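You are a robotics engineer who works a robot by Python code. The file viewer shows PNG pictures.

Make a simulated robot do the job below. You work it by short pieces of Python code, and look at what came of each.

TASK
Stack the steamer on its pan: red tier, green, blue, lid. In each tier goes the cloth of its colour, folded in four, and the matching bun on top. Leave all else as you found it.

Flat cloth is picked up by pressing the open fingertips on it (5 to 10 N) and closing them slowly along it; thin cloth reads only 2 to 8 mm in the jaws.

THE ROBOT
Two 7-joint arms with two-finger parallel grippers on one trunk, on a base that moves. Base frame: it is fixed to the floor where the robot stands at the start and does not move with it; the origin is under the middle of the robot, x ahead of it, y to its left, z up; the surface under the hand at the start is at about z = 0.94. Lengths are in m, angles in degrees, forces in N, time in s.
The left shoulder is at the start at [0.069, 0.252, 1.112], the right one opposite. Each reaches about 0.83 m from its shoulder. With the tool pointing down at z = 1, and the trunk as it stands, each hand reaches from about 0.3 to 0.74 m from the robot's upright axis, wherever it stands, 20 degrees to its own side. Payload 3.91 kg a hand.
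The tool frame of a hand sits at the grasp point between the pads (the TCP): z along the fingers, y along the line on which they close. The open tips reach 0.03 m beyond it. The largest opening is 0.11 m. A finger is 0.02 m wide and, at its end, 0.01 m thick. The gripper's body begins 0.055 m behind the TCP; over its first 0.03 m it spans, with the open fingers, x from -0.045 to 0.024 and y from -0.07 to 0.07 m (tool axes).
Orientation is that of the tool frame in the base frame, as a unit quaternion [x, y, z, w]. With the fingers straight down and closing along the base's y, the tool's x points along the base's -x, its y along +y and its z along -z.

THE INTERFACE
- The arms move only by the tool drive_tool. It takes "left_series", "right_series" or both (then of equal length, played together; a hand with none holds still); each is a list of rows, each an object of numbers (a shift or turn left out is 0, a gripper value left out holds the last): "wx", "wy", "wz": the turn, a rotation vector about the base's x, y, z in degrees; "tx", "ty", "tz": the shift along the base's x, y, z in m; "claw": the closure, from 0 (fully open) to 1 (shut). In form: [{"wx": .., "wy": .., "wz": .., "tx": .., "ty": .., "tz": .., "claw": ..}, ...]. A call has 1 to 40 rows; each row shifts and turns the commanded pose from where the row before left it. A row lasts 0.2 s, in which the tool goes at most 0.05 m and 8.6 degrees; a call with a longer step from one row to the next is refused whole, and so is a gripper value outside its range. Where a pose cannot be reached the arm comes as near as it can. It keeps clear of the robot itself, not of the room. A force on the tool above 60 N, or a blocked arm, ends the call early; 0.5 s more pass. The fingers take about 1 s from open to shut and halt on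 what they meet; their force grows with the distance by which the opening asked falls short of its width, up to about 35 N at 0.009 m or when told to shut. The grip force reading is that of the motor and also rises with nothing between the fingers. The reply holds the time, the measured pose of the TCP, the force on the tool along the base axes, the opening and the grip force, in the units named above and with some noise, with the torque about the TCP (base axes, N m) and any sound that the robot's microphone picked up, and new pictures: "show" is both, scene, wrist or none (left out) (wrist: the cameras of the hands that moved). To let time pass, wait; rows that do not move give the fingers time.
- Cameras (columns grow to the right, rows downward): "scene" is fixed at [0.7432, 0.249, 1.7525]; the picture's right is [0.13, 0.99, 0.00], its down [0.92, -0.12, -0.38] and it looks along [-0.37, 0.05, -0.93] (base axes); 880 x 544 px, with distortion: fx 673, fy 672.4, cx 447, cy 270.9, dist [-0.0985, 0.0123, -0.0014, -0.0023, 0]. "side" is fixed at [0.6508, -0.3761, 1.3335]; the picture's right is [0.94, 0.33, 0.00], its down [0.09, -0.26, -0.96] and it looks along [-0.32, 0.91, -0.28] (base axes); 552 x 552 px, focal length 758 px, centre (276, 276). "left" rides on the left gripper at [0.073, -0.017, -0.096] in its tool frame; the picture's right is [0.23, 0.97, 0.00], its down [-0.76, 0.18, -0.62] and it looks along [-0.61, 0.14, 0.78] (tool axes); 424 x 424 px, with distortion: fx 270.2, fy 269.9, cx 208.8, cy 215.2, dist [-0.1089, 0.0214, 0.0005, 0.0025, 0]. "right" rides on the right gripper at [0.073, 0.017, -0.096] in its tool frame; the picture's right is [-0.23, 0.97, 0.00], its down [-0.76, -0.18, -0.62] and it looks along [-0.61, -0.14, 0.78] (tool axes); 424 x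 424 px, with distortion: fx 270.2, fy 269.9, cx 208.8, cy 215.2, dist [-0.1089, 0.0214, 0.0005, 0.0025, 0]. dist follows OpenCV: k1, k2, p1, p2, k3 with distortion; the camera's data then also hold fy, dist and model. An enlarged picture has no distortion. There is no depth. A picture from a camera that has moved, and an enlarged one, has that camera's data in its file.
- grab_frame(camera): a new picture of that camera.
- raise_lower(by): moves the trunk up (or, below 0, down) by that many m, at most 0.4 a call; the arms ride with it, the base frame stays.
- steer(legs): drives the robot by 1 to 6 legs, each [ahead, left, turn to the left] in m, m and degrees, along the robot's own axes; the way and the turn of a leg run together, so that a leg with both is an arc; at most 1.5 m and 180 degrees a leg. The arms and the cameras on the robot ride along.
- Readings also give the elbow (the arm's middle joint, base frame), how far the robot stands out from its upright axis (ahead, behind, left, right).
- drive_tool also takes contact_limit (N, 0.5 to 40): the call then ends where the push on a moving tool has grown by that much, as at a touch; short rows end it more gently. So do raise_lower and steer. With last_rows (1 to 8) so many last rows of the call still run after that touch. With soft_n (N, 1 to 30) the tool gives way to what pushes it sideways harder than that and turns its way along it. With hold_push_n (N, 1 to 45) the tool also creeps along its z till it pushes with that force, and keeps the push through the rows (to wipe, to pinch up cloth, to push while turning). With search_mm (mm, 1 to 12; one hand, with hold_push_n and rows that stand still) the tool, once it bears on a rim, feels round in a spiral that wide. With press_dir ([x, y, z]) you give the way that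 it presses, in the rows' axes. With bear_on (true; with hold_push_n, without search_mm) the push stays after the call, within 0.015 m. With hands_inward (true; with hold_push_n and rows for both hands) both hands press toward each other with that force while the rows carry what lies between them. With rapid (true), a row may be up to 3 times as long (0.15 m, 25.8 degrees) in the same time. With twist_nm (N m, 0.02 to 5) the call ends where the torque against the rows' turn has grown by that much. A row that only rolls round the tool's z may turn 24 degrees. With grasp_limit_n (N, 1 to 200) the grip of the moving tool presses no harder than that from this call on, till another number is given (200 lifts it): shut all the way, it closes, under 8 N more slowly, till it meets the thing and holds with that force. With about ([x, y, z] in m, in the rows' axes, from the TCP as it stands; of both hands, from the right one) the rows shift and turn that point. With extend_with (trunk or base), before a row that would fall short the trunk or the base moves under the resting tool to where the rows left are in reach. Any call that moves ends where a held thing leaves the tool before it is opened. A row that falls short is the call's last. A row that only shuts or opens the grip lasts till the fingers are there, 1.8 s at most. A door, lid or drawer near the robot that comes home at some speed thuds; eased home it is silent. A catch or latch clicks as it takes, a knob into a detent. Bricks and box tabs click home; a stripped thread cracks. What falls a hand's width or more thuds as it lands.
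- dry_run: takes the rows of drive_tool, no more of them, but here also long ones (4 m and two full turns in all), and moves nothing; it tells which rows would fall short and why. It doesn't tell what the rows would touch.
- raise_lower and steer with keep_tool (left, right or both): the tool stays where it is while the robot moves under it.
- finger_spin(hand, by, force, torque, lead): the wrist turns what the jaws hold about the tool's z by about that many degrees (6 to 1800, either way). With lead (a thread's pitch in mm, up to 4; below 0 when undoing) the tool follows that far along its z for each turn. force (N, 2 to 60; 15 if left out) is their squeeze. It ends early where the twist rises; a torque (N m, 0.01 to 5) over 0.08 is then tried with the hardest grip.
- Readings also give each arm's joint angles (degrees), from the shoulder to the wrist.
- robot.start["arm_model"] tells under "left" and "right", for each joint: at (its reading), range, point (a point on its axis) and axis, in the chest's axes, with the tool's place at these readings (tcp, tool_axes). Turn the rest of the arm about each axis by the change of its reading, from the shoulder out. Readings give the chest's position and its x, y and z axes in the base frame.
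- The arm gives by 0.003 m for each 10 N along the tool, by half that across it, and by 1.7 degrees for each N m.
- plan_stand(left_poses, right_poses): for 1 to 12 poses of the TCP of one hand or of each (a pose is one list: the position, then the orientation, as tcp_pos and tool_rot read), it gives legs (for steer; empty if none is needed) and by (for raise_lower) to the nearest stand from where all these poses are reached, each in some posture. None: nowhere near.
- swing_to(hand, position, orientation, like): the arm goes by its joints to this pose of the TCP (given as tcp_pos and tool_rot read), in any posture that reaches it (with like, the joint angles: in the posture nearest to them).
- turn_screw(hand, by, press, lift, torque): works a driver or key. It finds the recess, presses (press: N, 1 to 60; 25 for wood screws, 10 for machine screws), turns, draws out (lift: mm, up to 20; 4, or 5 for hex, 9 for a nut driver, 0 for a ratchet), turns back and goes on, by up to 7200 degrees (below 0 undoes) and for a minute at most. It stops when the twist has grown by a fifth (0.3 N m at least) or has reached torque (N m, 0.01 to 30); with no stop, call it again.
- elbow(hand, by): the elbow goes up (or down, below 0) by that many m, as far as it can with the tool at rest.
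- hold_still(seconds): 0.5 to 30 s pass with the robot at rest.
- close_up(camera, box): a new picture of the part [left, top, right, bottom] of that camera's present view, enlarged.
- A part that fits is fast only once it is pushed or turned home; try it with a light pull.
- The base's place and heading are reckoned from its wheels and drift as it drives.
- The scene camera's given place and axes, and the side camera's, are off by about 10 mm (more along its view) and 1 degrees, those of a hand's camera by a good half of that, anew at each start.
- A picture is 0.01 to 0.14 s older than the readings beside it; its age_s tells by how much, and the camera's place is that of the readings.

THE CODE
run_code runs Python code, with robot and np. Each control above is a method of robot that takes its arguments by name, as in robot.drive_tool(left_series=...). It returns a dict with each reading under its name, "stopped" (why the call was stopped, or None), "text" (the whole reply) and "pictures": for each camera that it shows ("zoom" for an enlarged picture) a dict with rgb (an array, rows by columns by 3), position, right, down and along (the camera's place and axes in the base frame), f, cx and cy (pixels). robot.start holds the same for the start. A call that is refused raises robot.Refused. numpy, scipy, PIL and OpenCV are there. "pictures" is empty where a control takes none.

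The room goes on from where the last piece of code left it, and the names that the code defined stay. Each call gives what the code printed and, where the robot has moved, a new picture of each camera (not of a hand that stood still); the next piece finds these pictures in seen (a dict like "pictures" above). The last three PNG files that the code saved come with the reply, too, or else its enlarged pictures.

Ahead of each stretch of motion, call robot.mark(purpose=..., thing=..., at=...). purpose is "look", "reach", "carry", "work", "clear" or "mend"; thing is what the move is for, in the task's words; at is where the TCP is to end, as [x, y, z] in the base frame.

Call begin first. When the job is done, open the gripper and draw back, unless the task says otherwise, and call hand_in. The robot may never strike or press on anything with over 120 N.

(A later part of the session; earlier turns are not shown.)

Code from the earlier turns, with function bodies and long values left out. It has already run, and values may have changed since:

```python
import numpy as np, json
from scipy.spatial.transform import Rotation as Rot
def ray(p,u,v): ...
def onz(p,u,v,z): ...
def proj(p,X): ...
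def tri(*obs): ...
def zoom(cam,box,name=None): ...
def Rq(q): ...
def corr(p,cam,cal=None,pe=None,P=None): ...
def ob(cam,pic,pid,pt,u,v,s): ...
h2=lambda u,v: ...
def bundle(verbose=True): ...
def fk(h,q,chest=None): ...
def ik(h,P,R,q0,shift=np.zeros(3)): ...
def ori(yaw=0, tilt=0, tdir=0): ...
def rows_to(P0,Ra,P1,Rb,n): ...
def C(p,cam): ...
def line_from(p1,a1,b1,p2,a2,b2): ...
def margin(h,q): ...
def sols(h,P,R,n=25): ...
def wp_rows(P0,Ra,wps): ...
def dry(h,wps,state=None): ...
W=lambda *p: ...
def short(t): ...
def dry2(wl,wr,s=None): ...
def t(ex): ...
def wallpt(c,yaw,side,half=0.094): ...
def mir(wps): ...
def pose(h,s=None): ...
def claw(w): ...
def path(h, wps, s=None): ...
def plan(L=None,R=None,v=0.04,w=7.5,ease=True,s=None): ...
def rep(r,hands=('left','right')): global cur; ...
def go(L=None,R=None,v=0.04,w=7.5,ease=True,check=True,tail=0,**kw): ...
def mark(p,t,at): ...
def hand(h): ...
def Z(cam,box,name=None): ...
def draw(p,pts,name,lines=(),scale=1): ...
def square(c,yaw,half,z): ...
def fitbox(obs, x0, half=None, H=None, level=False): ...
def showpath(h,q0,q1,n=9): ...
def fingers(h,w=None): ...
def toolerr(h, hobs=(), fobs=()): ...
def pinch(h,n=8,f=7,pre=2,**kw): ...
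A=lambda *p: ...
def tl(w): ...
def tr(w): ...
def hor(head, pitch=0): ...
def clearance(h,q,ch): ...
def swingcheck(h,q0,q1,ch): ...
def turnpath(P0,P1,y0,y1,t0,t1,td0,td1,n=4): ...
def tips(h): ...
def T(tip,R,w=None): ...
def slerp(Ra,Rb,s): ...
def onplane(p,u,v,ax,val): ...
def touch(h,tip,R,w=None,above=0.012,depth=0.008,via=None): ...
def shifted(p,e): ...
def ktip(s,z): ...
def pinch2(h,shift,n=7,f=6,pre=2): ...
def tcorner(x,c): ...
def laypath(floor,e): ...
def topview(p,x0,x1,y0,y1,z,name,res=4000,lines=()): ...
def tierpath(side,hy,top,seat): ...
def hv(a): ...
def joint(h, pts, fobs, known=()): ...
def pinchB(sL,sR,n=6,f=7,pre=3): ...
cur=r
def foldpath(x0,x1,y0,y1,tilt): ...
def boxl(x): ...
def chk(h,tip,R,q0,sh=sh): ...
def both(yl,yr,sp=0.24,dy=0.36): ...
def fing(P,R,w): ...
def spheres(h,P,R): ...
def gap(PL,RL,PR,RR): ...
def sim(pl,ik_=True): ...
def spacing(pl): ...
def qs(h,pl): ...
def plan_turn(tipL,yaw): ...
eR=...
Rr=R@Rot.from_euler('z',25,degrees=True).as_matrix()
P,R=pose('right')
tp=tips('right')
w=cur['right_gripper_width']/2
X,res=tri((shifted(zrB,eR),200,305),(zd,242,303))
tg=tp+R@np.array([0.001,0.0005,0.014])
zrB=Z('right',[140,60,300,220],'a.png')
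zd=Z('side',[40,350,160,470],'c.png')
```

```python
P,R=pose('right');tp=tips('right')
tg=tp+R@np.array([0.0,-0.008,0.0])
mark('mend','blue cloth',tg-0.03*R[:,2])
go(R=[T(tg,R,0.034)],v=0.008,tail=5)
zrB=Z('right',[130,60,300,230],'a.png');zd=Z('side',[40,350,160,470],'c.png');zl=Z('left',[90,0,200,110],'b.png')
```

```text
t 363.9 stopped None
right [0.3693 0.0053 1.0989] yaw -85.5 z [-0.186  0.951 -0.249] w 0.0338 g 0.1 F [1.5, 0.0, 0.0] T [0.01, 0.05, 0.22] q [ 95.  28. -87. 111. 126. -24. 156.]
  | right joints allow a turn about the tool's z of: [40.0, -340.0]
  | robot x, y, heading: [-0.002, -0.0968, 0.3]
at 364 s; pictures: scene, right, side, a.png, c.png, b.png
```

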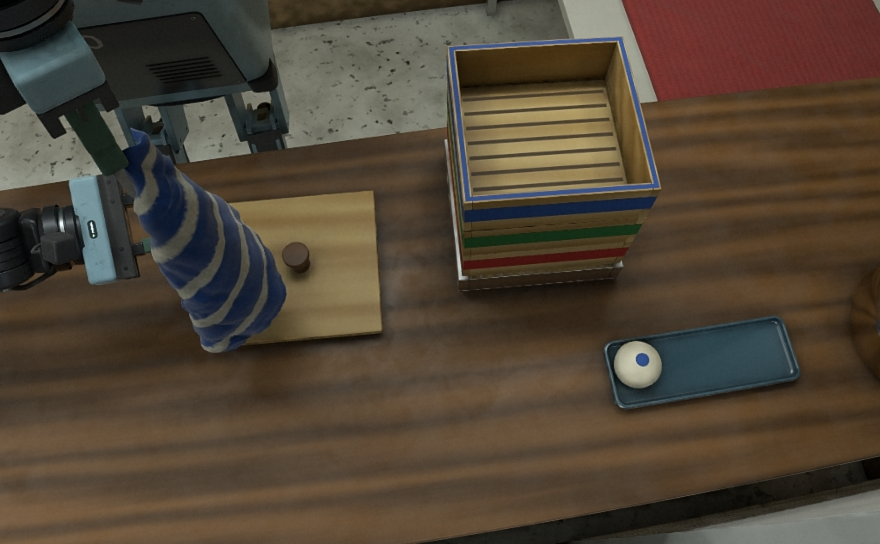

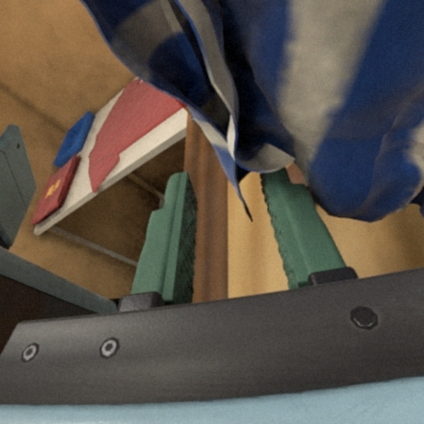

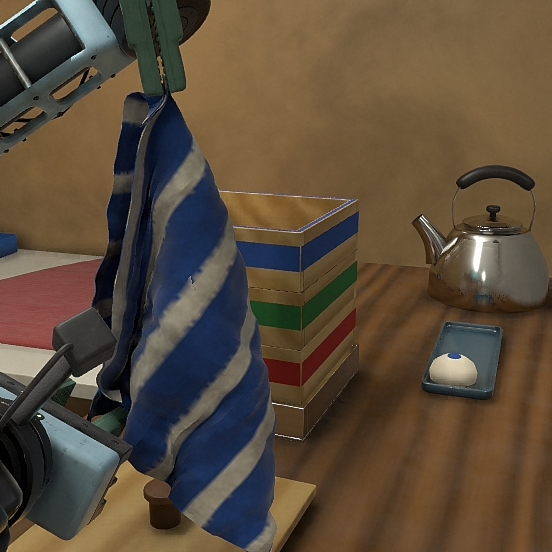

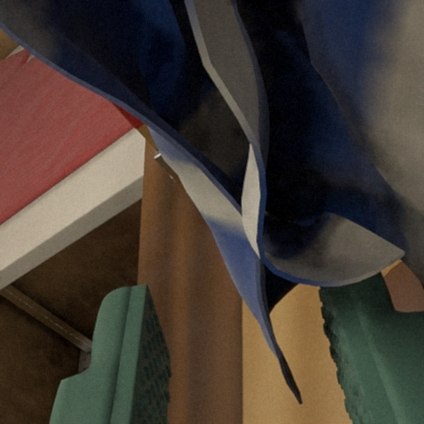

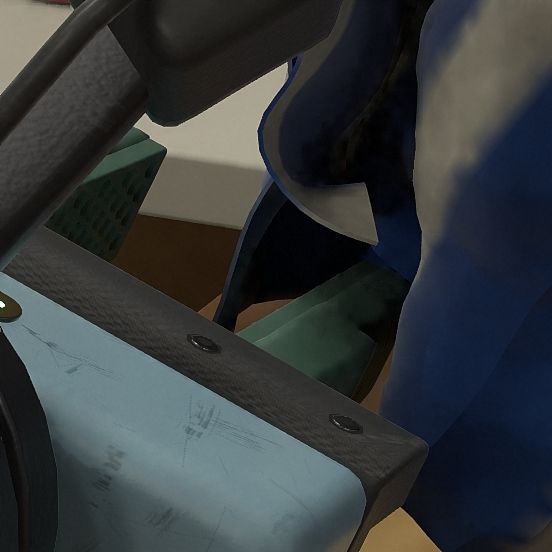

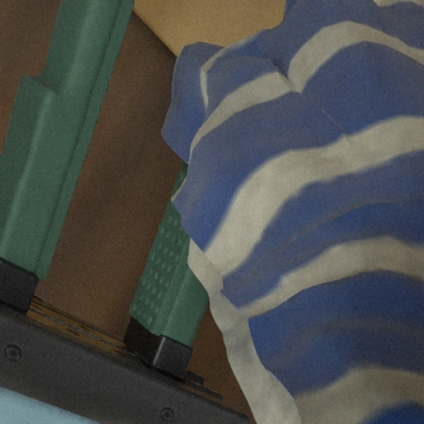

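```python
P,R=pose('right');s=R[:,1]*0.0015
r=robot.drive_tool(right_series=[dict(tx=float(s[0]),ty=float(s[1]),tz=float(s[2]),claw=claw(w_)) for w_ in (0.022,0.010,0.0)]+[dict(claw=1.0),dict(claw=1.0)],show='wrist');rep(r,['right'])
zrB=Z('right',[150,90,290,230],'a.png');zd=Z('side',[40,350,160,470],'c.png')
```

```text
t 365.0 stopped None
right [0.3739 0.0055 1.0978] yaw -85.5 z [-0.186  0.951 -0.249] w 0.0019 g 35.2 F [1.2, -0.2, 0.1] T [0.0, 0.04, 0.18] q [ 94.  28. -86. 110. 126. -24. 155.]
  | right joints allow a turn about the tool's z of: [40.0, -340.0]
  | robot x, y, heading: [-0.002, -0.0968, 0.3]
at 365 s; pictures: scene, right, side, a.png, c.png
```

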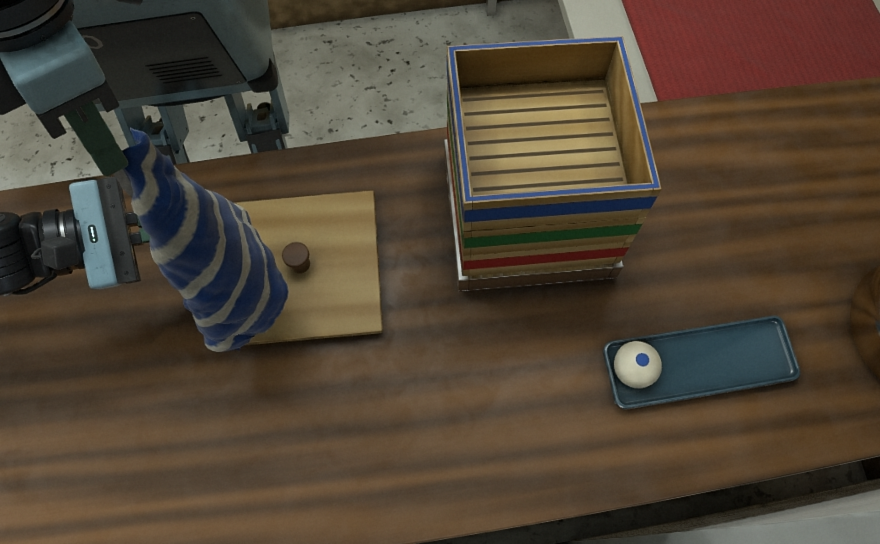

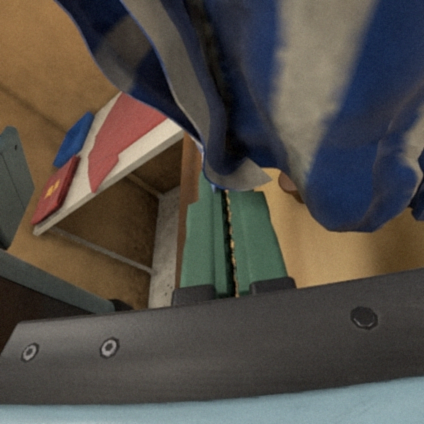

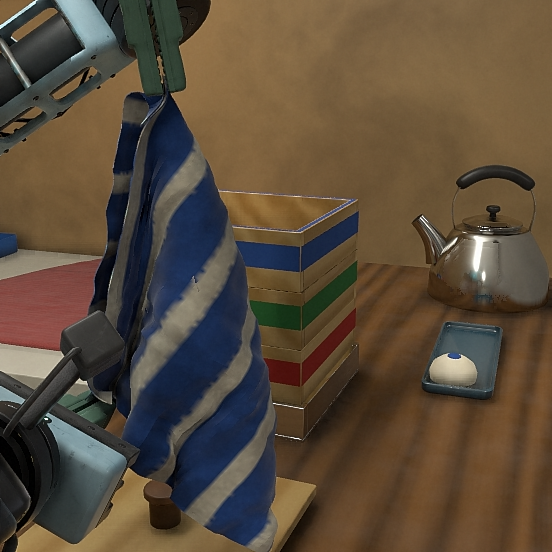

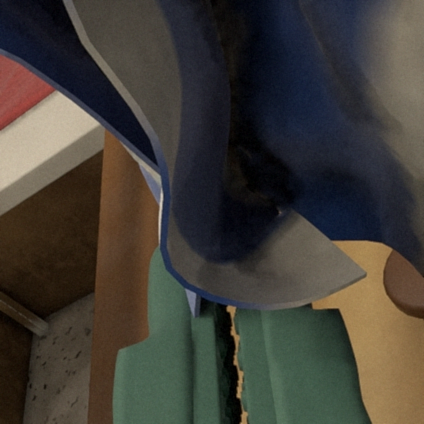

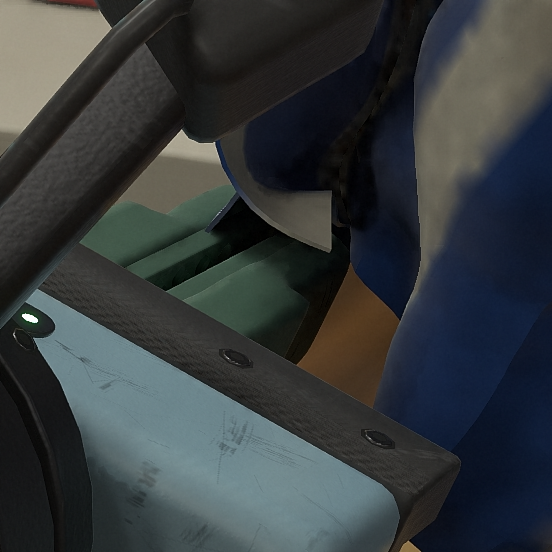

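```python
P,R=pose('right')
Rmid=R@Rot.from_euler('z',-12,degrees=True).as_matrix()
Lp=[T([0.445,0.03,1.31],ori(-22,9,0)),T([0.47,0.02,1.295],ori(20,6,0)),T([0.495,0.008,1.27],ori(62,3,0)),T([0.512,-0.005,1.25],ori(97))]
Rp=[T([0.385,-0.03,1.108],ori(-78,68,99)),T([0.425,-0.115,1.15],ori(-80,52,95)),T([0.475,-0.19,1.21],ori(-81,30,92)),T([0.512,-0.24,1.272],ori(-82,10,90))]
pl=plan(Lp,Rp,0.03,7.0);print(len(pl['left_series']),robot.dry_run(**pl)['text'][:300])
print([round(float(g_),3) for g_,_,_ in sim(pl,False)]);print(spacing(pl))
qs('right',{'right_series':plan(None,Rp,0.045)['right_series']})
```

```text
24 every row is in reach
[0.113, 0.111, 0.11, 0.111, 0.114, 0.118, 0.12, 0.122, 0.118, 0.114, 0.111, 0.11, 0.107, 0.105, 0.103, 0.089, 0.076, 0.064, 0.054, 0.047, 0.043, 0.043, 0.047, 0.05]
[0.232 0.23  0.228 0.225 0.222 0.219 0.217 0.214 0.211 0.208 0.205 0.203
 0.202 0.202 0.202 0.203 0.204 0.207 0.211 0.215 0.22  0.226 0.233 0.236]
[ 95.  28. -86. 111. 125. -25. 153.] 0.0 [ 0.339 -0.478  1.145] [ 0.409 -0.178  1.149]
[ 96.  30. -86. 112. 123. -27. 149.] 0.0 [ 0.336 -0.488  1.151] [ 0.411 -0.189  1.159]
[ 97.  33. -84. 113. 121. -30. 144.] 0.0 [ 0.331 -0.502  1.157] [ 0.413 -0.205  1.171]
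[ 97.  36. -82. 114. 121. -34. 138.] 0.0 [ 0.323 -0.518  1.163] [ 0.416 -0.224  1.185]
[102.  39. -82. 115. 120. -39. 139.] 0.0 [ 0.315 -0.534  1.186] [ 0.421 -0.246  1.214]
[107.  43. -82. 113. 122. -48. 141.] 0.0 [ 0.304 -0.551  1.214] [ 0.432 -0.274  1.257]
[113.  44. -81. 109. 123. -57. 141.] 0.0 [ 0.298 -0.557  1.24 ] [ 0.444 -0.291  1.299]
[118.  43. -82. 104. 124. -66. 142.] 0.0 [ 0.298 -0.553  1.264] [ 0.458 -0.299  1.338]
[123.  41. -83.  98. 123. -75. 141.] 0.0 [ 0.3   -0.543  1.288] [ 0.471 -0.301  1.375]
[128.  38. -84.  92. 123. -84. 140.] 0.0 [ 0.302 -0.528  1.311] [ 0.483 -0.299  1.411]
[132.  34. -86.  84. 121. -92. 138.] 0.0 [ 0.305 -0.509  1.334] [ 0.495 -0.293  1.444]
[ 136.   30.  -88.   76.  120. -100.  135.] 0.0 [ 0.307 -0.486  1.356] [ 0.507 -0.284  1.475]
[ 138.   27.  -89.   72.  118. -104.  133.] 0.0 [ 0.307 -0.474  1.366] [ 0.512 -0.278  1.489]
at 365 s; pictures: scene, side
```

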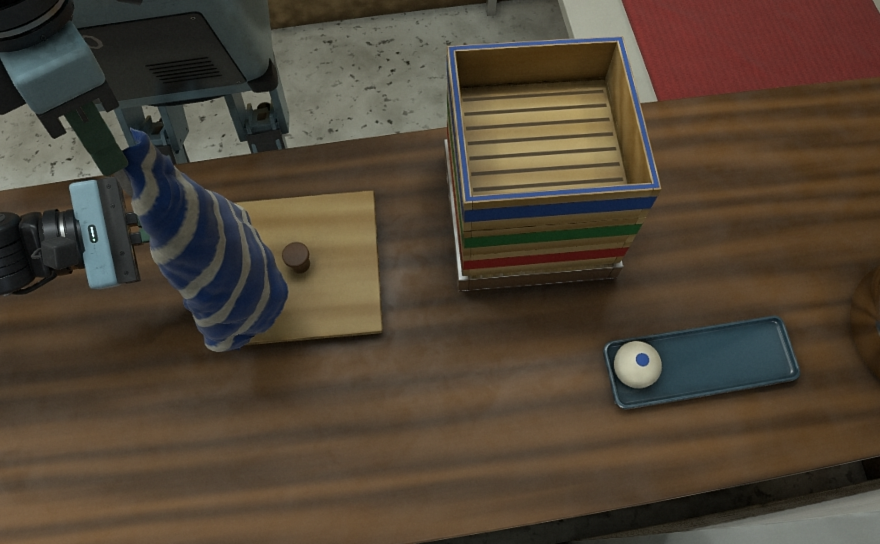

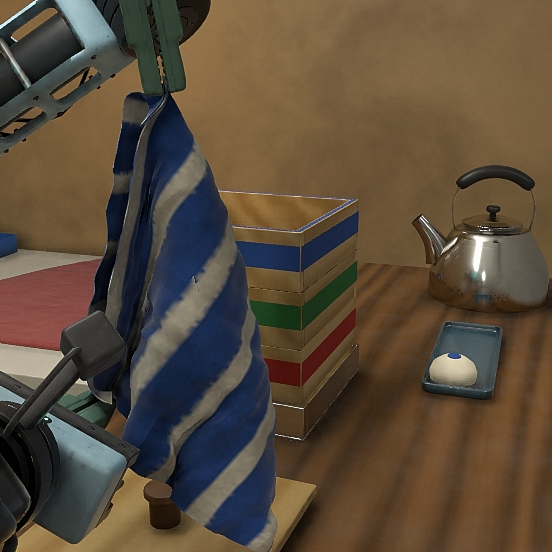

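```python
mark('work','blue cloth',Rp[-1][0])
r=go(L=Lp,R=Rp,v=0.03,w=7.0,show='both')
```

```text
t 370.4 stopped None
left [ 0.5113 -0.0051  1.28  ] yaw 96.8 z [ 0.003  0.    -1.   ] w 0.0024 g 5.0 F [-0.2, -0.2, 0.1] T [0.01, -0.03, 0.01] q [ 146.   14. -108.   68.  -53.   98.  -33.]
right [ 0.5113 -0.2454  1.3021] yaw -82.1 z [-0.003  0.176 -0.984] w 0.0019 g 35.1 F [-0.6, 0.7, -0.3] T [-0.08, -0.05, -0.02] q [ 137.   28.  -88.   72.  118. -104.  134.]
  | left joints allow a turn about the tool's z of: [140.0, -220.0]
  | right joints allow a turn about the tool's z of: [40.0, -310.0]
  | robot x, y, heading: [-0.002, -0.0968, 0.3]
at 371 s; pictures: scene, right, left, side
```

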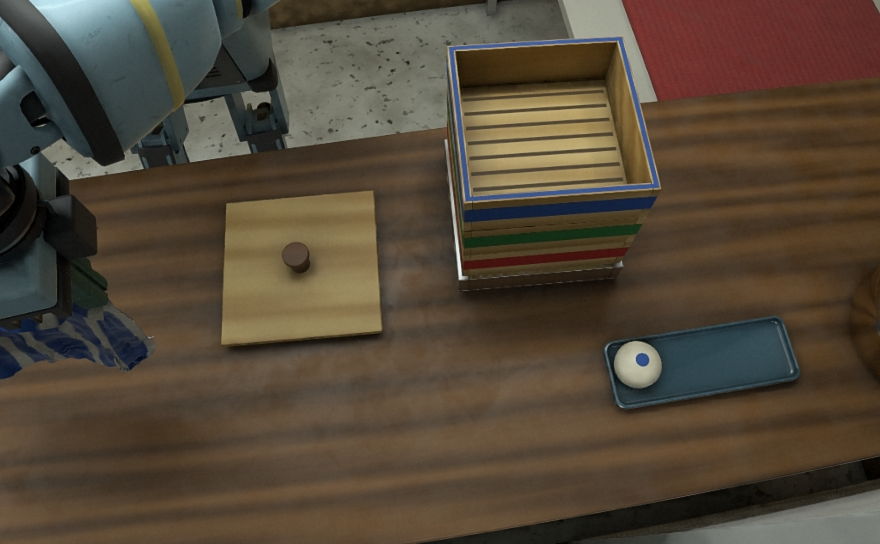

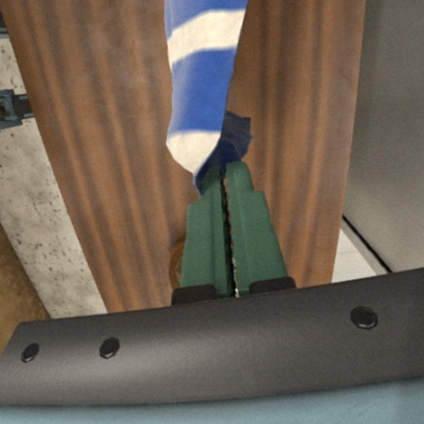

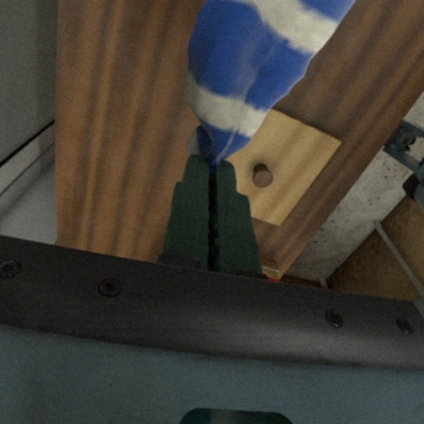

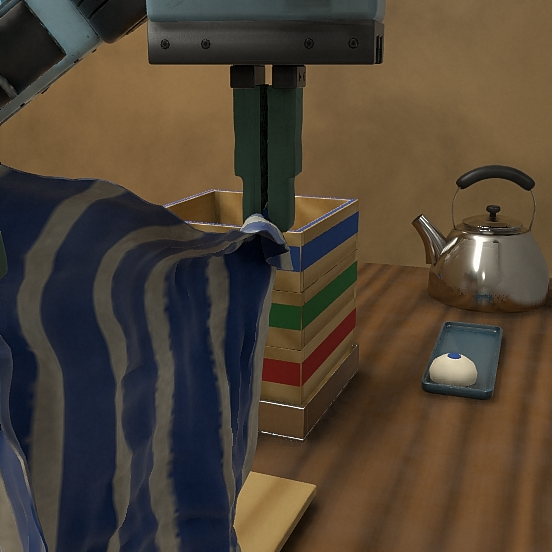

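```python
zb=Z('scene',[0,270,200,400],'a.png');zr=Z('right',[130,40,310,220],'b.png');zd=Z('side',[0,150,400,550],'c.png')
print(tips('left'),tips('right'))
for uv in [(672,340),(572,437),(10,470)]:
    o,d=ray(zb,*uv);print(uv,[(o+d*(z-o[2])/d[2]).round(3) for z in (1.04,1.08)])
```

```text
[ 0.5114 -0.0051  1.25  ] [ 0.5112 -0.2401  1.2726]
(672, 340) [array([ 0.502, -0.047,  1.04 ]), array([ 0.515, -0.03 ,  1.08 ])]
(572, 437) [array([ 0.525, -0.073,  1.04 ]), array([ 0.537, -0.054,  1.08 ])]
(10, 470) [array([ 0.514, -0.22 ,  1.04 ]), array([ 0.527, -0.194,  1.08 ])]
at 371 s; pictures: a.png, b.png, c.png
```

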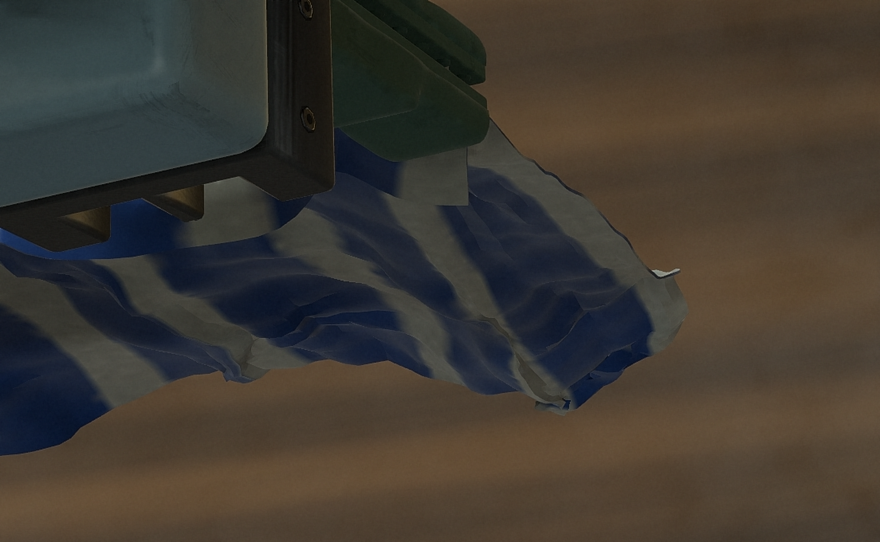

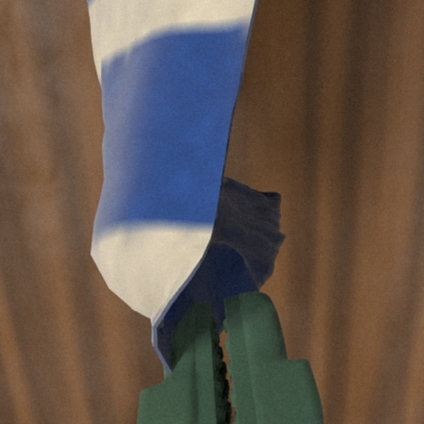

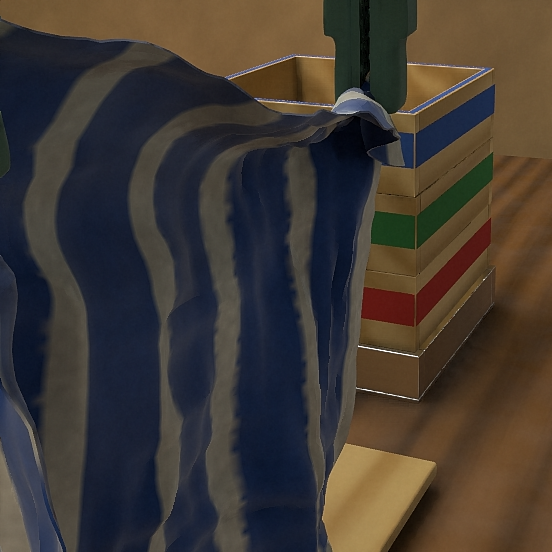

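```python
zb=Z('scene',[60,300,180,390],'a.png');zl=Z('left',[140,0,380,240],'b.png')
def lay2(yL,yR,dz=0.022):
    pts=[(0.488,1.205),(0.462,1.168),(0.395,1.125),(0.305,1.078)]
    return [T([x,yL,z-0.012],ori(96)) for x,z in pts],[T([x,yR,z-0.012+dz],ori(-84,8,90)) for x,z in pts]
Lp,Rp=lay2(-0.042,-0.284)
pl=plan(Lp,Rp,0.025);print(len(pl['left_series']),robot.dry_run(**pl)['text'][:300])
for g_,ii,el in sim(pl): print(round(g_,3),el['left'].round(3),el['right'].round(3))
```

```text
14 every row is in reach
0.05 [0.301 0.207 1.407] [ 0.305 -0.486  1.359]
0.05 [0.304 0.203 1.404] [ 0.299 -0.506  1.35 ]
0.05 [0.306 0.204 1.401] [ 0.293 -0.523  1.341]
0.049 [0.307 0.21  1.397] [ 0.289 -0.534  1.334]
0.049 [0.307 0.219 1.394] [ 0.284 -0.545  1.325]
0.049 [0.306 0.227 1.393] [ 0.278 -0.556  1.318]
0.049 [0.304 0.234 1.394] [ 0.271 -0.566  1.313]
0.049 [0.301 0.24  1.395] [ 0.264 -0.576  1.308]
0.049 [0.299 0.244 1.396] [ 0.256 -0.585  1.304]
0.049 [0.297 0.247 1.398] [ 0.249 -0.593  1.299]
0.049 [0.296 0.248 1.399] [ 0.243 -0.6    1.295]
0.049 [0.294 0.247 1.401] [ 0.237 -0.606  1.292]
0.049 [0.294 0.245 1.403] [ 0.231 -0.611  1.288]
0.049 [0.293 0.243 1.404] [ 0.229 -0.613  1.287]
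at 371 s; pictures: scene, side, a.png, b.png
```

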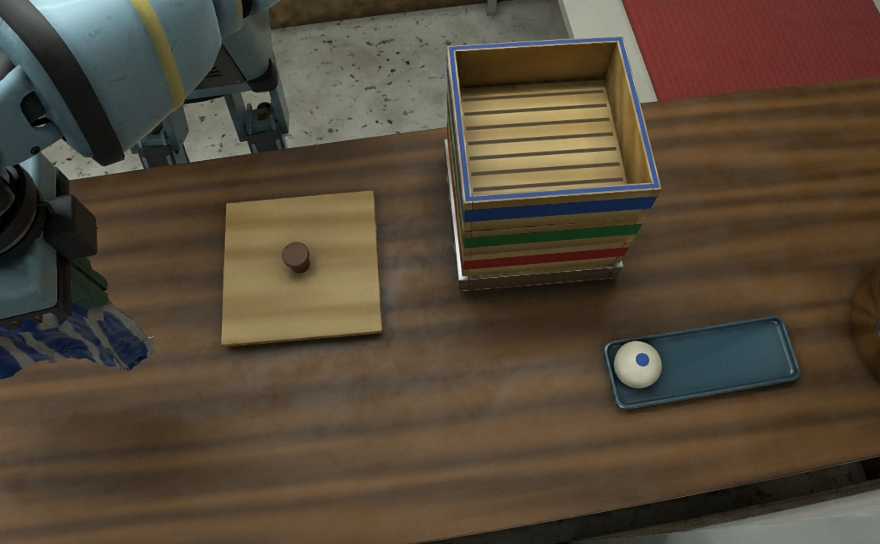

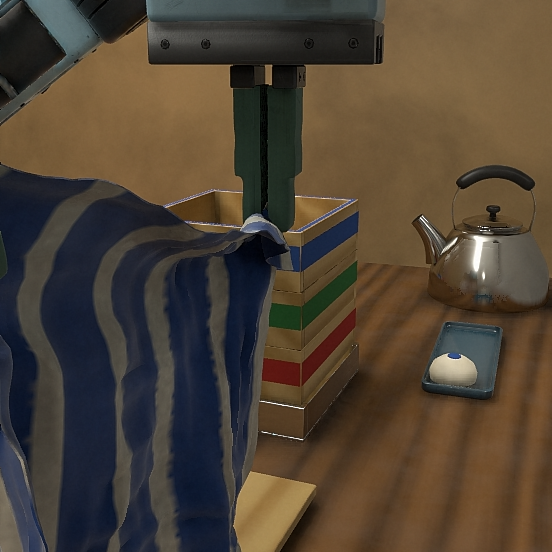

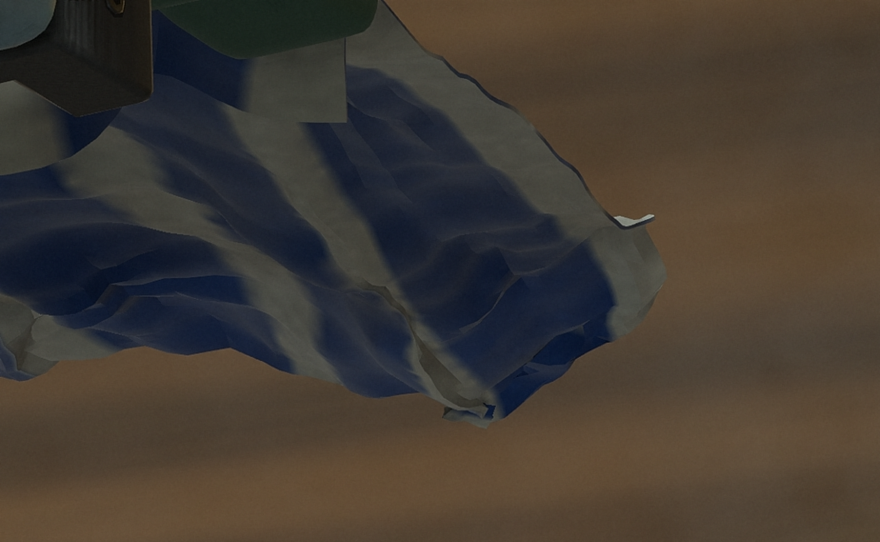

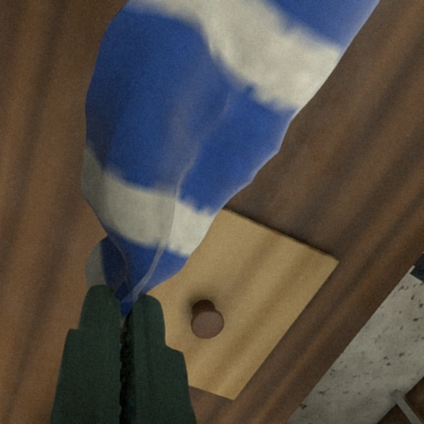

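```python
mark('work','blue cloth',Lp[-1][0])
r=go(L=Lp,R=Rp,v=0.022,show='both')
zb=Z('scene',[0,230,220,400],'a.png')
```

```text
t 374.6 stopped None
left [ 0.3052 -0.0414  1.0959] yaw 95.8 z [-0.001 -0.007 -1.   ] w 0.0024 g 5.8 F [-0.1, 0.2, -0.1] T [-0.03, -0.02, 0.0] q [ 146.   20. -112.  127.  -63.   64.    8.]
right [ 0.305  -0.2877  1.1163] yaw -84.0 z [-0.002  0.147 -0.989] w 0.0019 g 35.3 F [-0.8, 0.4, -0.1] T [-0.04, -0.08, -0.01] q [130.  58. -94. 138. 111. -83. 164.]
  | left joints allow a turn about the tool's z of: [190.0, -180.0]
  | right joints allow a turn about the tool's z of: [10.0, -340.0]
  | robot x, y, heading: [-0.002, -0.0969, 0.3]
at 375 s; pictures: scene, right, left, side, a.png
```

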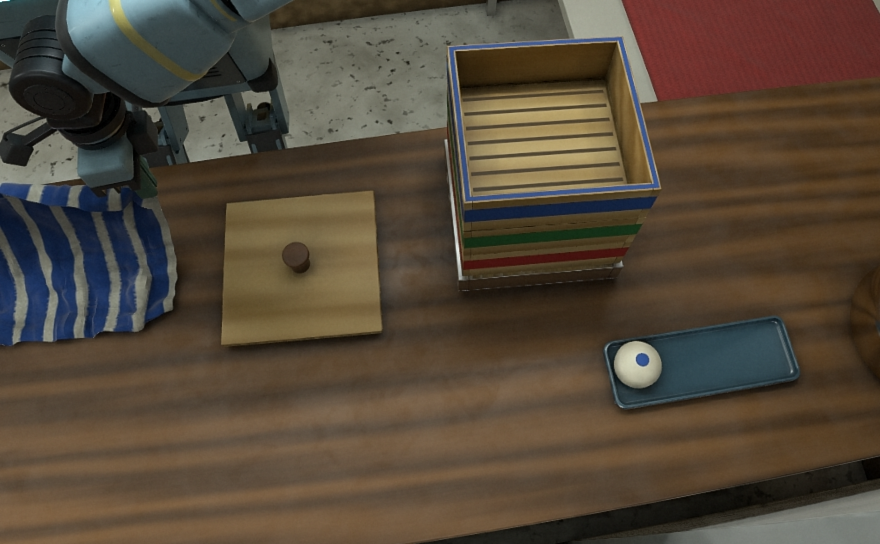

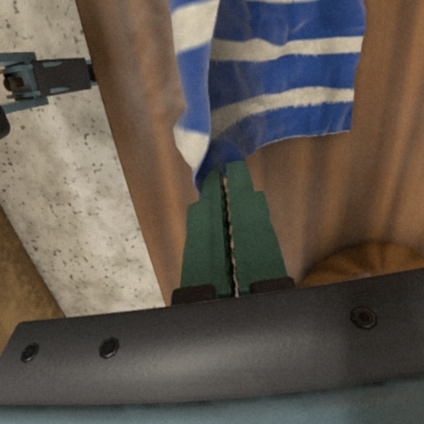

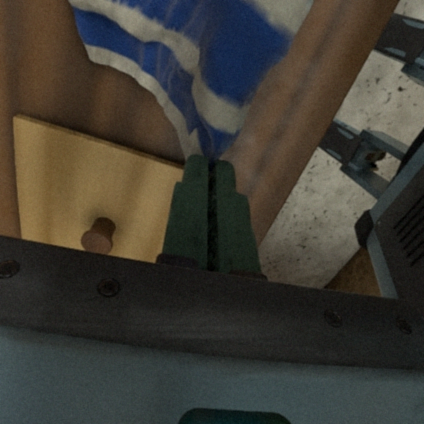

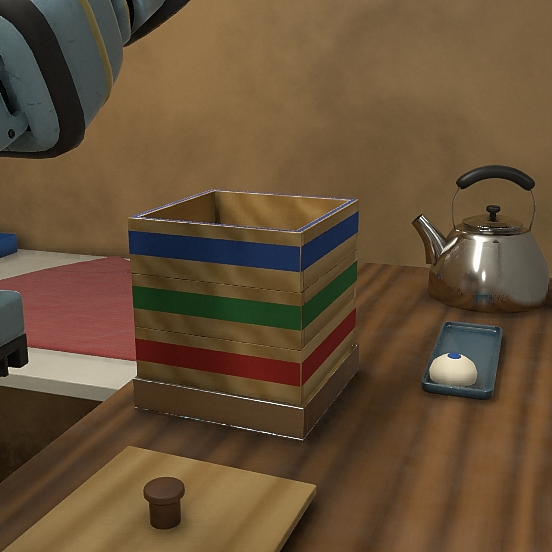

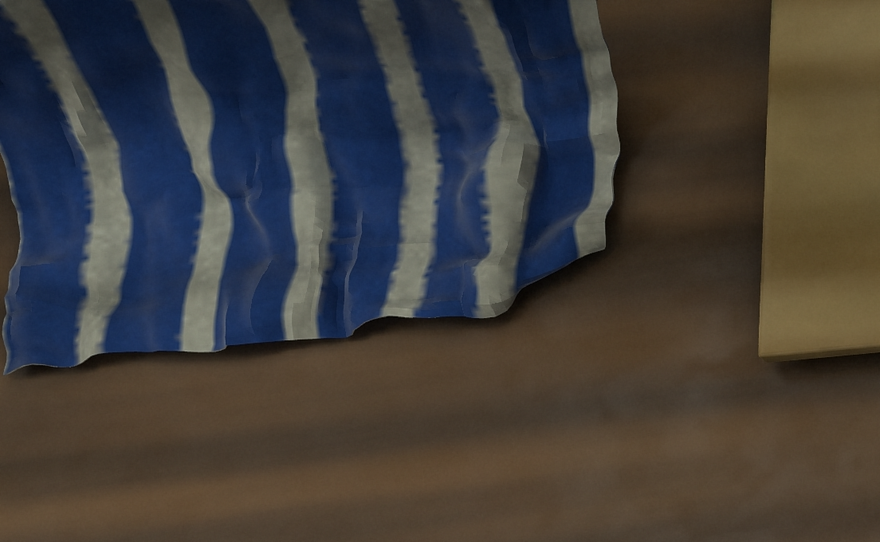

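```python
for uv in [(6,374),(20,240),(100,355),(220,350),(350,337),(490,318),(515,290),(605,250),(620,150),(610,60)]:
    print(uv,onz(zb,*uv,0.947).round(4))
hr=hand('right');hl=hand('left')
print('R',[onz(hr,*uv,0.945).round(3)[:2] for uv in [(351,131),(290,138),(260,148),(366,25)]])
print('L',[onz(hl,*uv,0.95).round(3)[:2] for uv in [(90,60),(130,77),(155,97),(72,12),(14,114)]])
zl=Z('left',[50,0,210,160],'b.png');zr=Z('right',[160,60,380,280],'c.png');zb2=Z('scene',[0,160,200,360],'a.png')
```

```text
(6, 374) [ 0.4357 -0.2983  0.947 ]
(20, 240) [ 0.3779 -0.3003  0.947 ]
(100, 355) [ 0.4327 -0.2618  0.947 ]
(220, 350) [ 0.4371 -0.2141  0.947 ]
(350, 337) [ 0.4386 -0.1626  0.947 ]
(490, 318) [ 0.4381 -0.1069  0.947 ]
(515, 290) [ 0.4274 -0.0973  0.947 ]
(605, 250) [ 0.4149 -0.0614  0.947 ]
(620, 150) [ 0.3708 -0.0562  0.947 ]
(610, 60) [ 0.3282 -0.0614  0.947 ]
R [array([ 0.434, -0.303]), array([ 0.373, -0.305]), array([ 0.343, -0.312]), array([ 0.439, -0.211])]
L [array([ 0.41 , -0.049]), array([ 0.375, -0.046]), array([ 0.352, -0.036]), array([ 0.428, -0.079]), array([0.476, 0.018])]
at 375 s; pictures: b.png, c.png, a.png
```

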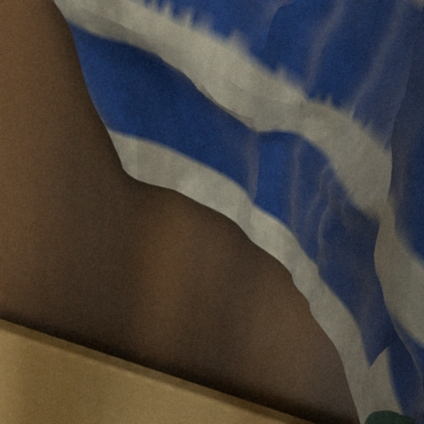

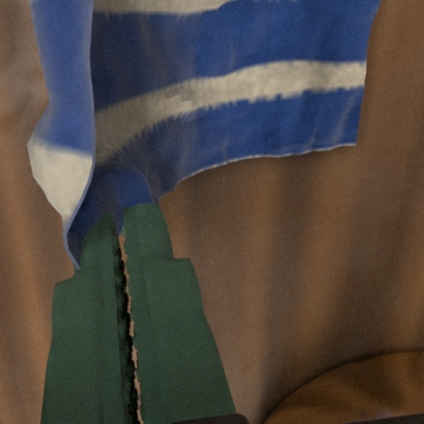

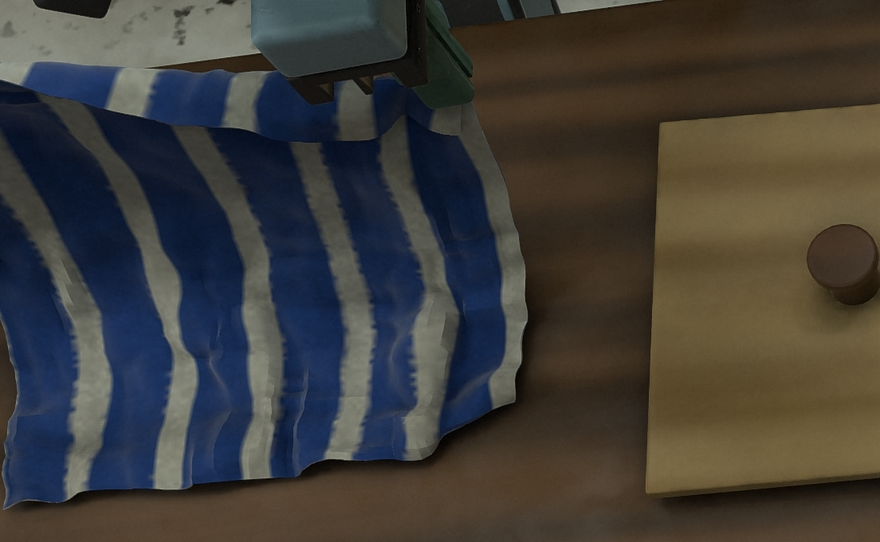

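```python
Lp=[T([0.318,-0.042,1.038],ori(96,6,180)),T([0.355,-0.042,1.003],ori(96,16,180)),T([0.404,-0.042,0.963],ori(96,25,180))]
Rp=[T([0.322,-0.281,1.058],ori(-84,10,125)),T([0.368,-0.276,1.014],ori(-84,18,152)),T([0.421,-0.271,0.958],ori(-84,27,160))]
pl=plan(Lp,Rp,0.02);print(len(pl['left_series']),robot.dry_run(**pl)['text'][:300])
S=sim(pl)
for g_,ii,el in S: print(round(g_,3),el['left'].round(3),el['right'].round(3))
assert min(s[0] for s in S)>0.022
mark('work','blue cloth',Rp[-1][0])
r=go(L=Lp,R=Rp,v=0.02,show='both')
zb2=Z('scene',[0,200,220,380],'a.png')
```

```text
11 every row is in reach
0.049 [0.298 0.243 1.398] [ 0.232 -0.611  1.285]
0.047 [0.309 0.241 1.383] [ 0.241 -0.606  1.278]
0.045 [0.317 0.24  1.368] [ 0.25  -0.601  1.271]
0.043 [0.325 0.239 1.355] [ 0.26  -0.594  1.264]
0.04 [0.332 0.238 1.341] [ 0.269 -0.586  1.258]
0.038 [0.338 0.235 1.328] [ 0.279 -0.577  1.251]
0.037 [0.343 0.231 1.316] [ 0.288 -0.569  1.243]
0.035 [0.348 0.226 1.303] [ 0.296 -0.56   1.236]
0.033 [0.353 0.221 1.291] [ 0.305 -0.55   1.228]
0.031 [0.357 0.214 1.279] [ 0.313 -0.539  1.219]
0.031 [0.358 0.211 1.273] [ 0.317 -0.534  1.215]
t 377.5 stopped None
left [ 0.4162 -0.0423  0.9902] yaw 96.5 z [-0.419  0.002 -0.908] w 0.0024 g 5.9 F [0.0, 0.6, 0.0] T [-0.08, 0.0, 0.04] q [ 120.   14. -116.   88.  -52.   79.  -23.]
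right [ 0.4335 -0.2755  0.9853] yaw -81.6 z [-0.419  0.149 -0.896] w 0.0019 g 34.6 F [-0.9, 0.4, 0.5] T [-0.05, -0.17, 0.0] q [ 110.   39. -103.   94.  116.  -86.  136.]
  | left joints allow a turn about the tool's z of: [160.0, -210.0]
  | right joints allow a turn about the tool's z of: [40.0, -310.0]
  | robot x, y, heading: [-0.0021, -0.0968, 0.3]
at 377 s; pictures: scene, right, left, side, a.png
```

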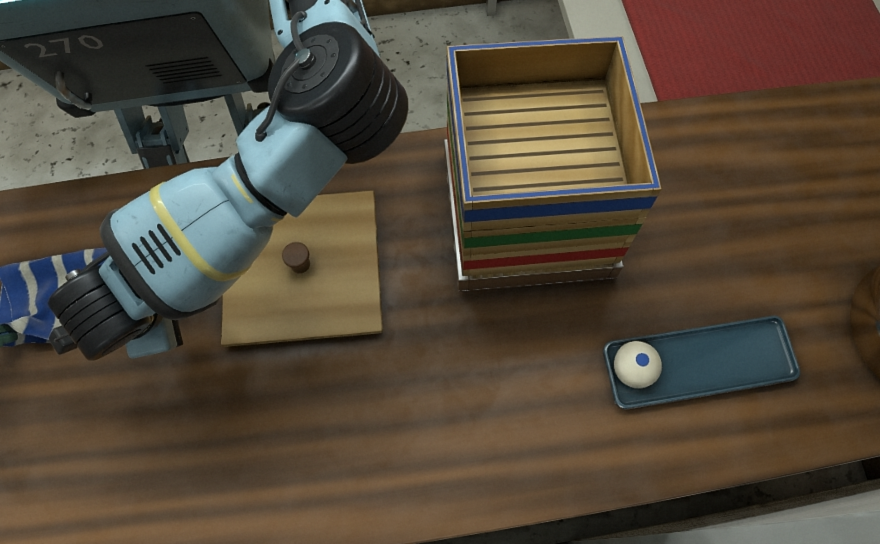

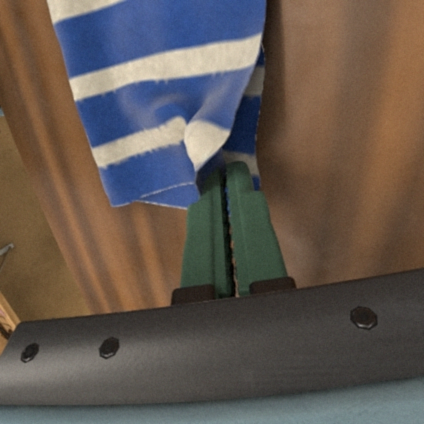

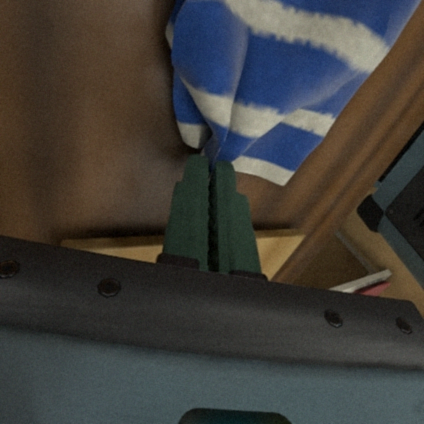

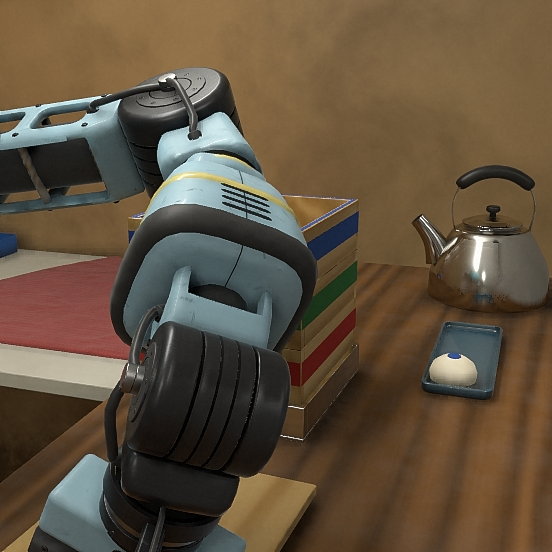

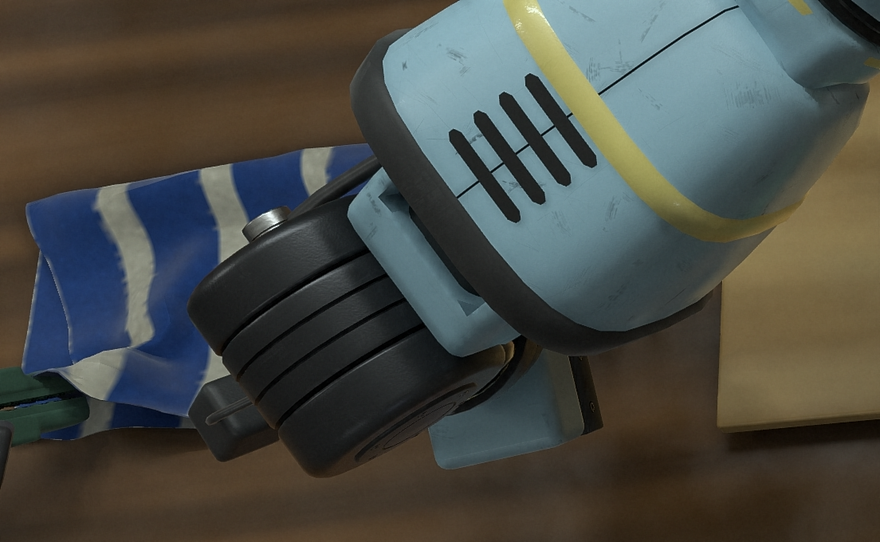

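```python
print([onz(zb2,*uv,0.952).round(3) for uv in [(27,205),(370,145),(25,368),(70,358),(190,412),(60,440),(180,430)]])
mark('clear','blue cloth',[0.47,-0.275,1.03])
r=robot.drive_tool(left_series=[dict(claw=claw(0.022))],right_series=[dict(claw=claw(0.022))]);rep(r)
Lp=[T([0.43,-0.042,0.963],ori(96,22,180)),T([0.456,-0.042,0.966],ori(96,18,180)),T([0.468,-0.036,1.005],ori(96,10,180))]
Rp=[T([0.438,-0.271,0.96],ori(-84,25,160)),T([0.456,-0.272,0.967],ori(-84,20,155)),T([0.464,-0.275,1.005],ori(-84,12,140))]
assert min(s[0] for s in sim(plan(Lp,Rp,0.016),False))>0.022
r=go(L=Lp,R=Rp,v=0.016,show='both')
zb2=Z('scene',[0,200,220,380],'a.png')
```

```text
[array([ 0.326, -0.3  ,  0.952]), array([ 0.317, -0.151,  0.952]), array([ 0.404, -0.291,  0.952]), array([ 0.402, -0.273,  0.952]), array([ 0.434, -0.219,  0.952]), array([ 0.439, -0.272,  0.952]), array([ 0.441, -0.223,  0.952])]
t 378.0 stopped None
left [ 0.4165 -0.0423  0.9903] yaw 96.5 z [-0.426  0.003 -0.905] w 0.0224 g 0.1 F [0.1, 0.5, -0.1] T [-0.06, 0.01, 0.04] q [ 120.   14. -116.   87.  -52.   80.  -24.]
right [ 0.4337 -0.2755  0.9852] yaw -81.4 z [-0.426  0.151 -0.892] w 0.0219 g 0.1 F [-0.7, 0.6, 0.6] T [-0.07, -0.12, 0.01] q [ 110.   39. -103.   94.  117.  -87.  136.]
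  | left joints allow a turn about the tool's z of: [160.0, -210.0]
  | right joints allow a turn about the tool's z of: [40.0, -310.0]
  | robot x, y, heading: [-0.002, -0.0968, 0.3]
t 380.0 stopped None
left [ 0.4738 -0.0356  1.0333] yaw 96.4 z [-0.175 -0.001 -0.985] w 0.0224 g 0.1 F [-0.5, 0.1, -0.3] T [-0.01, -0.07, 0.01] q [ 127.   14. -116.   86.  -59.   76.  -23.]
right [ 0.4693 -0.2788  1.035 ] yaw -83.6 z [-0.159  0.13  -0.979] w 0.0219 g 0.1 F [-0.2, 0.6, 0.4] T [-0.08, -0.04, 0.0] q [ 118.   41. -102.   98.  108.  -82.  140.]
  | left joints allow a turn about the tool's z of: [150.0, -210.0]
  | right joints allow a turn about the tool's z of: [30.0, -310.0]
  | robot x, y, heading: [-0.002, -0.0969, 0.3]
at 380 s; pictures: scene, right, left, side, a.png
```

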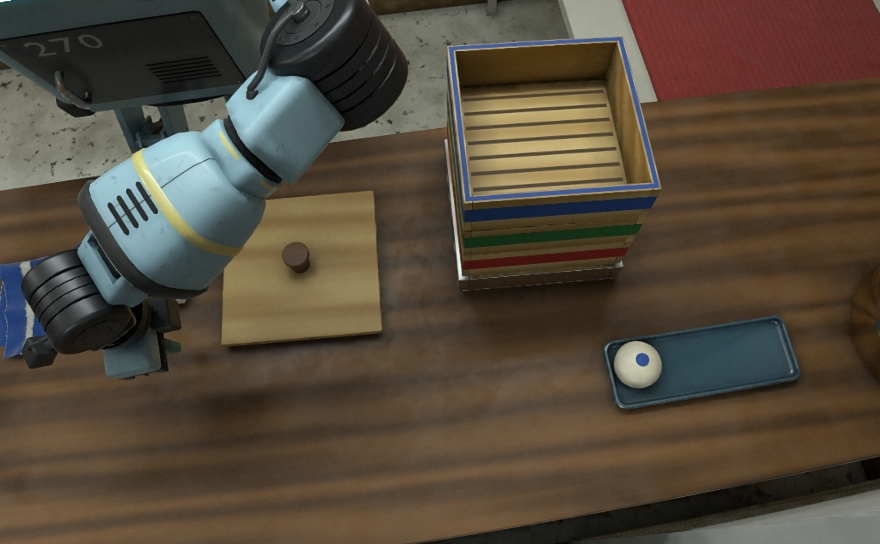

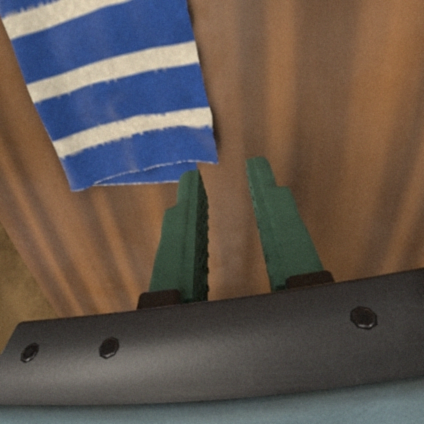

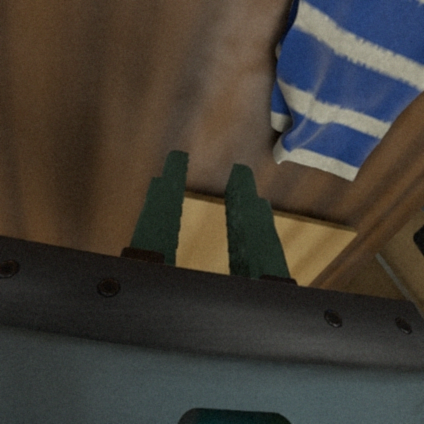

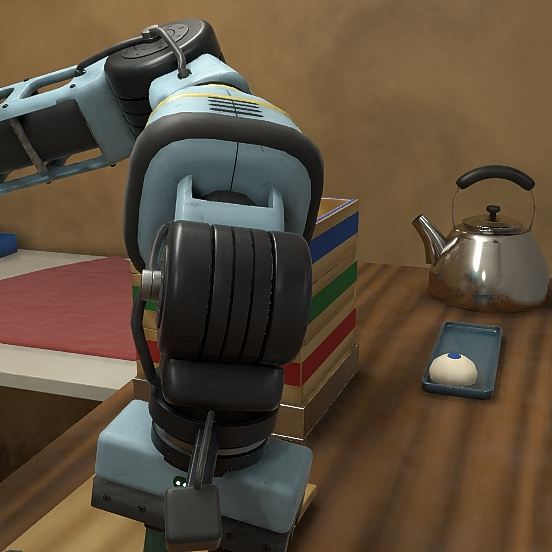

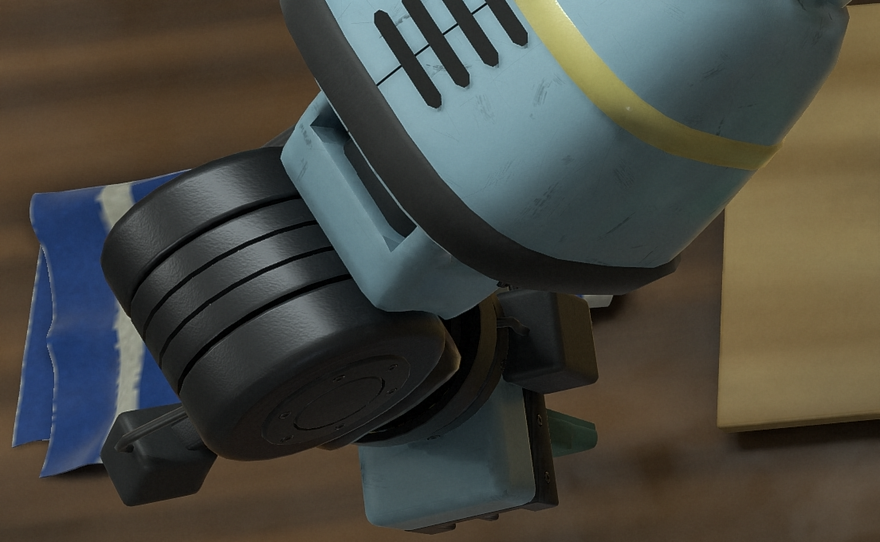

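```python
zl=Z('left',[250,50,400,200],'b.png');zr=Z('right',[50,60,230,240],'c.png')
hl=hand('left')
print([onz(hl,*uv,0.955).round(3)[:2] for uv in [(355,180),(275,160),(272,125),(278,60),(298,2)]])
```

```text
[array([ 0.321, -0.034]), array([ 0.404, -0.032]), array([ 0.42 , -0.056]), array([ 0.437, -0.094]), array([ 0.441, -0.125])]
at 380 s; pictures: b.png, c.png
```

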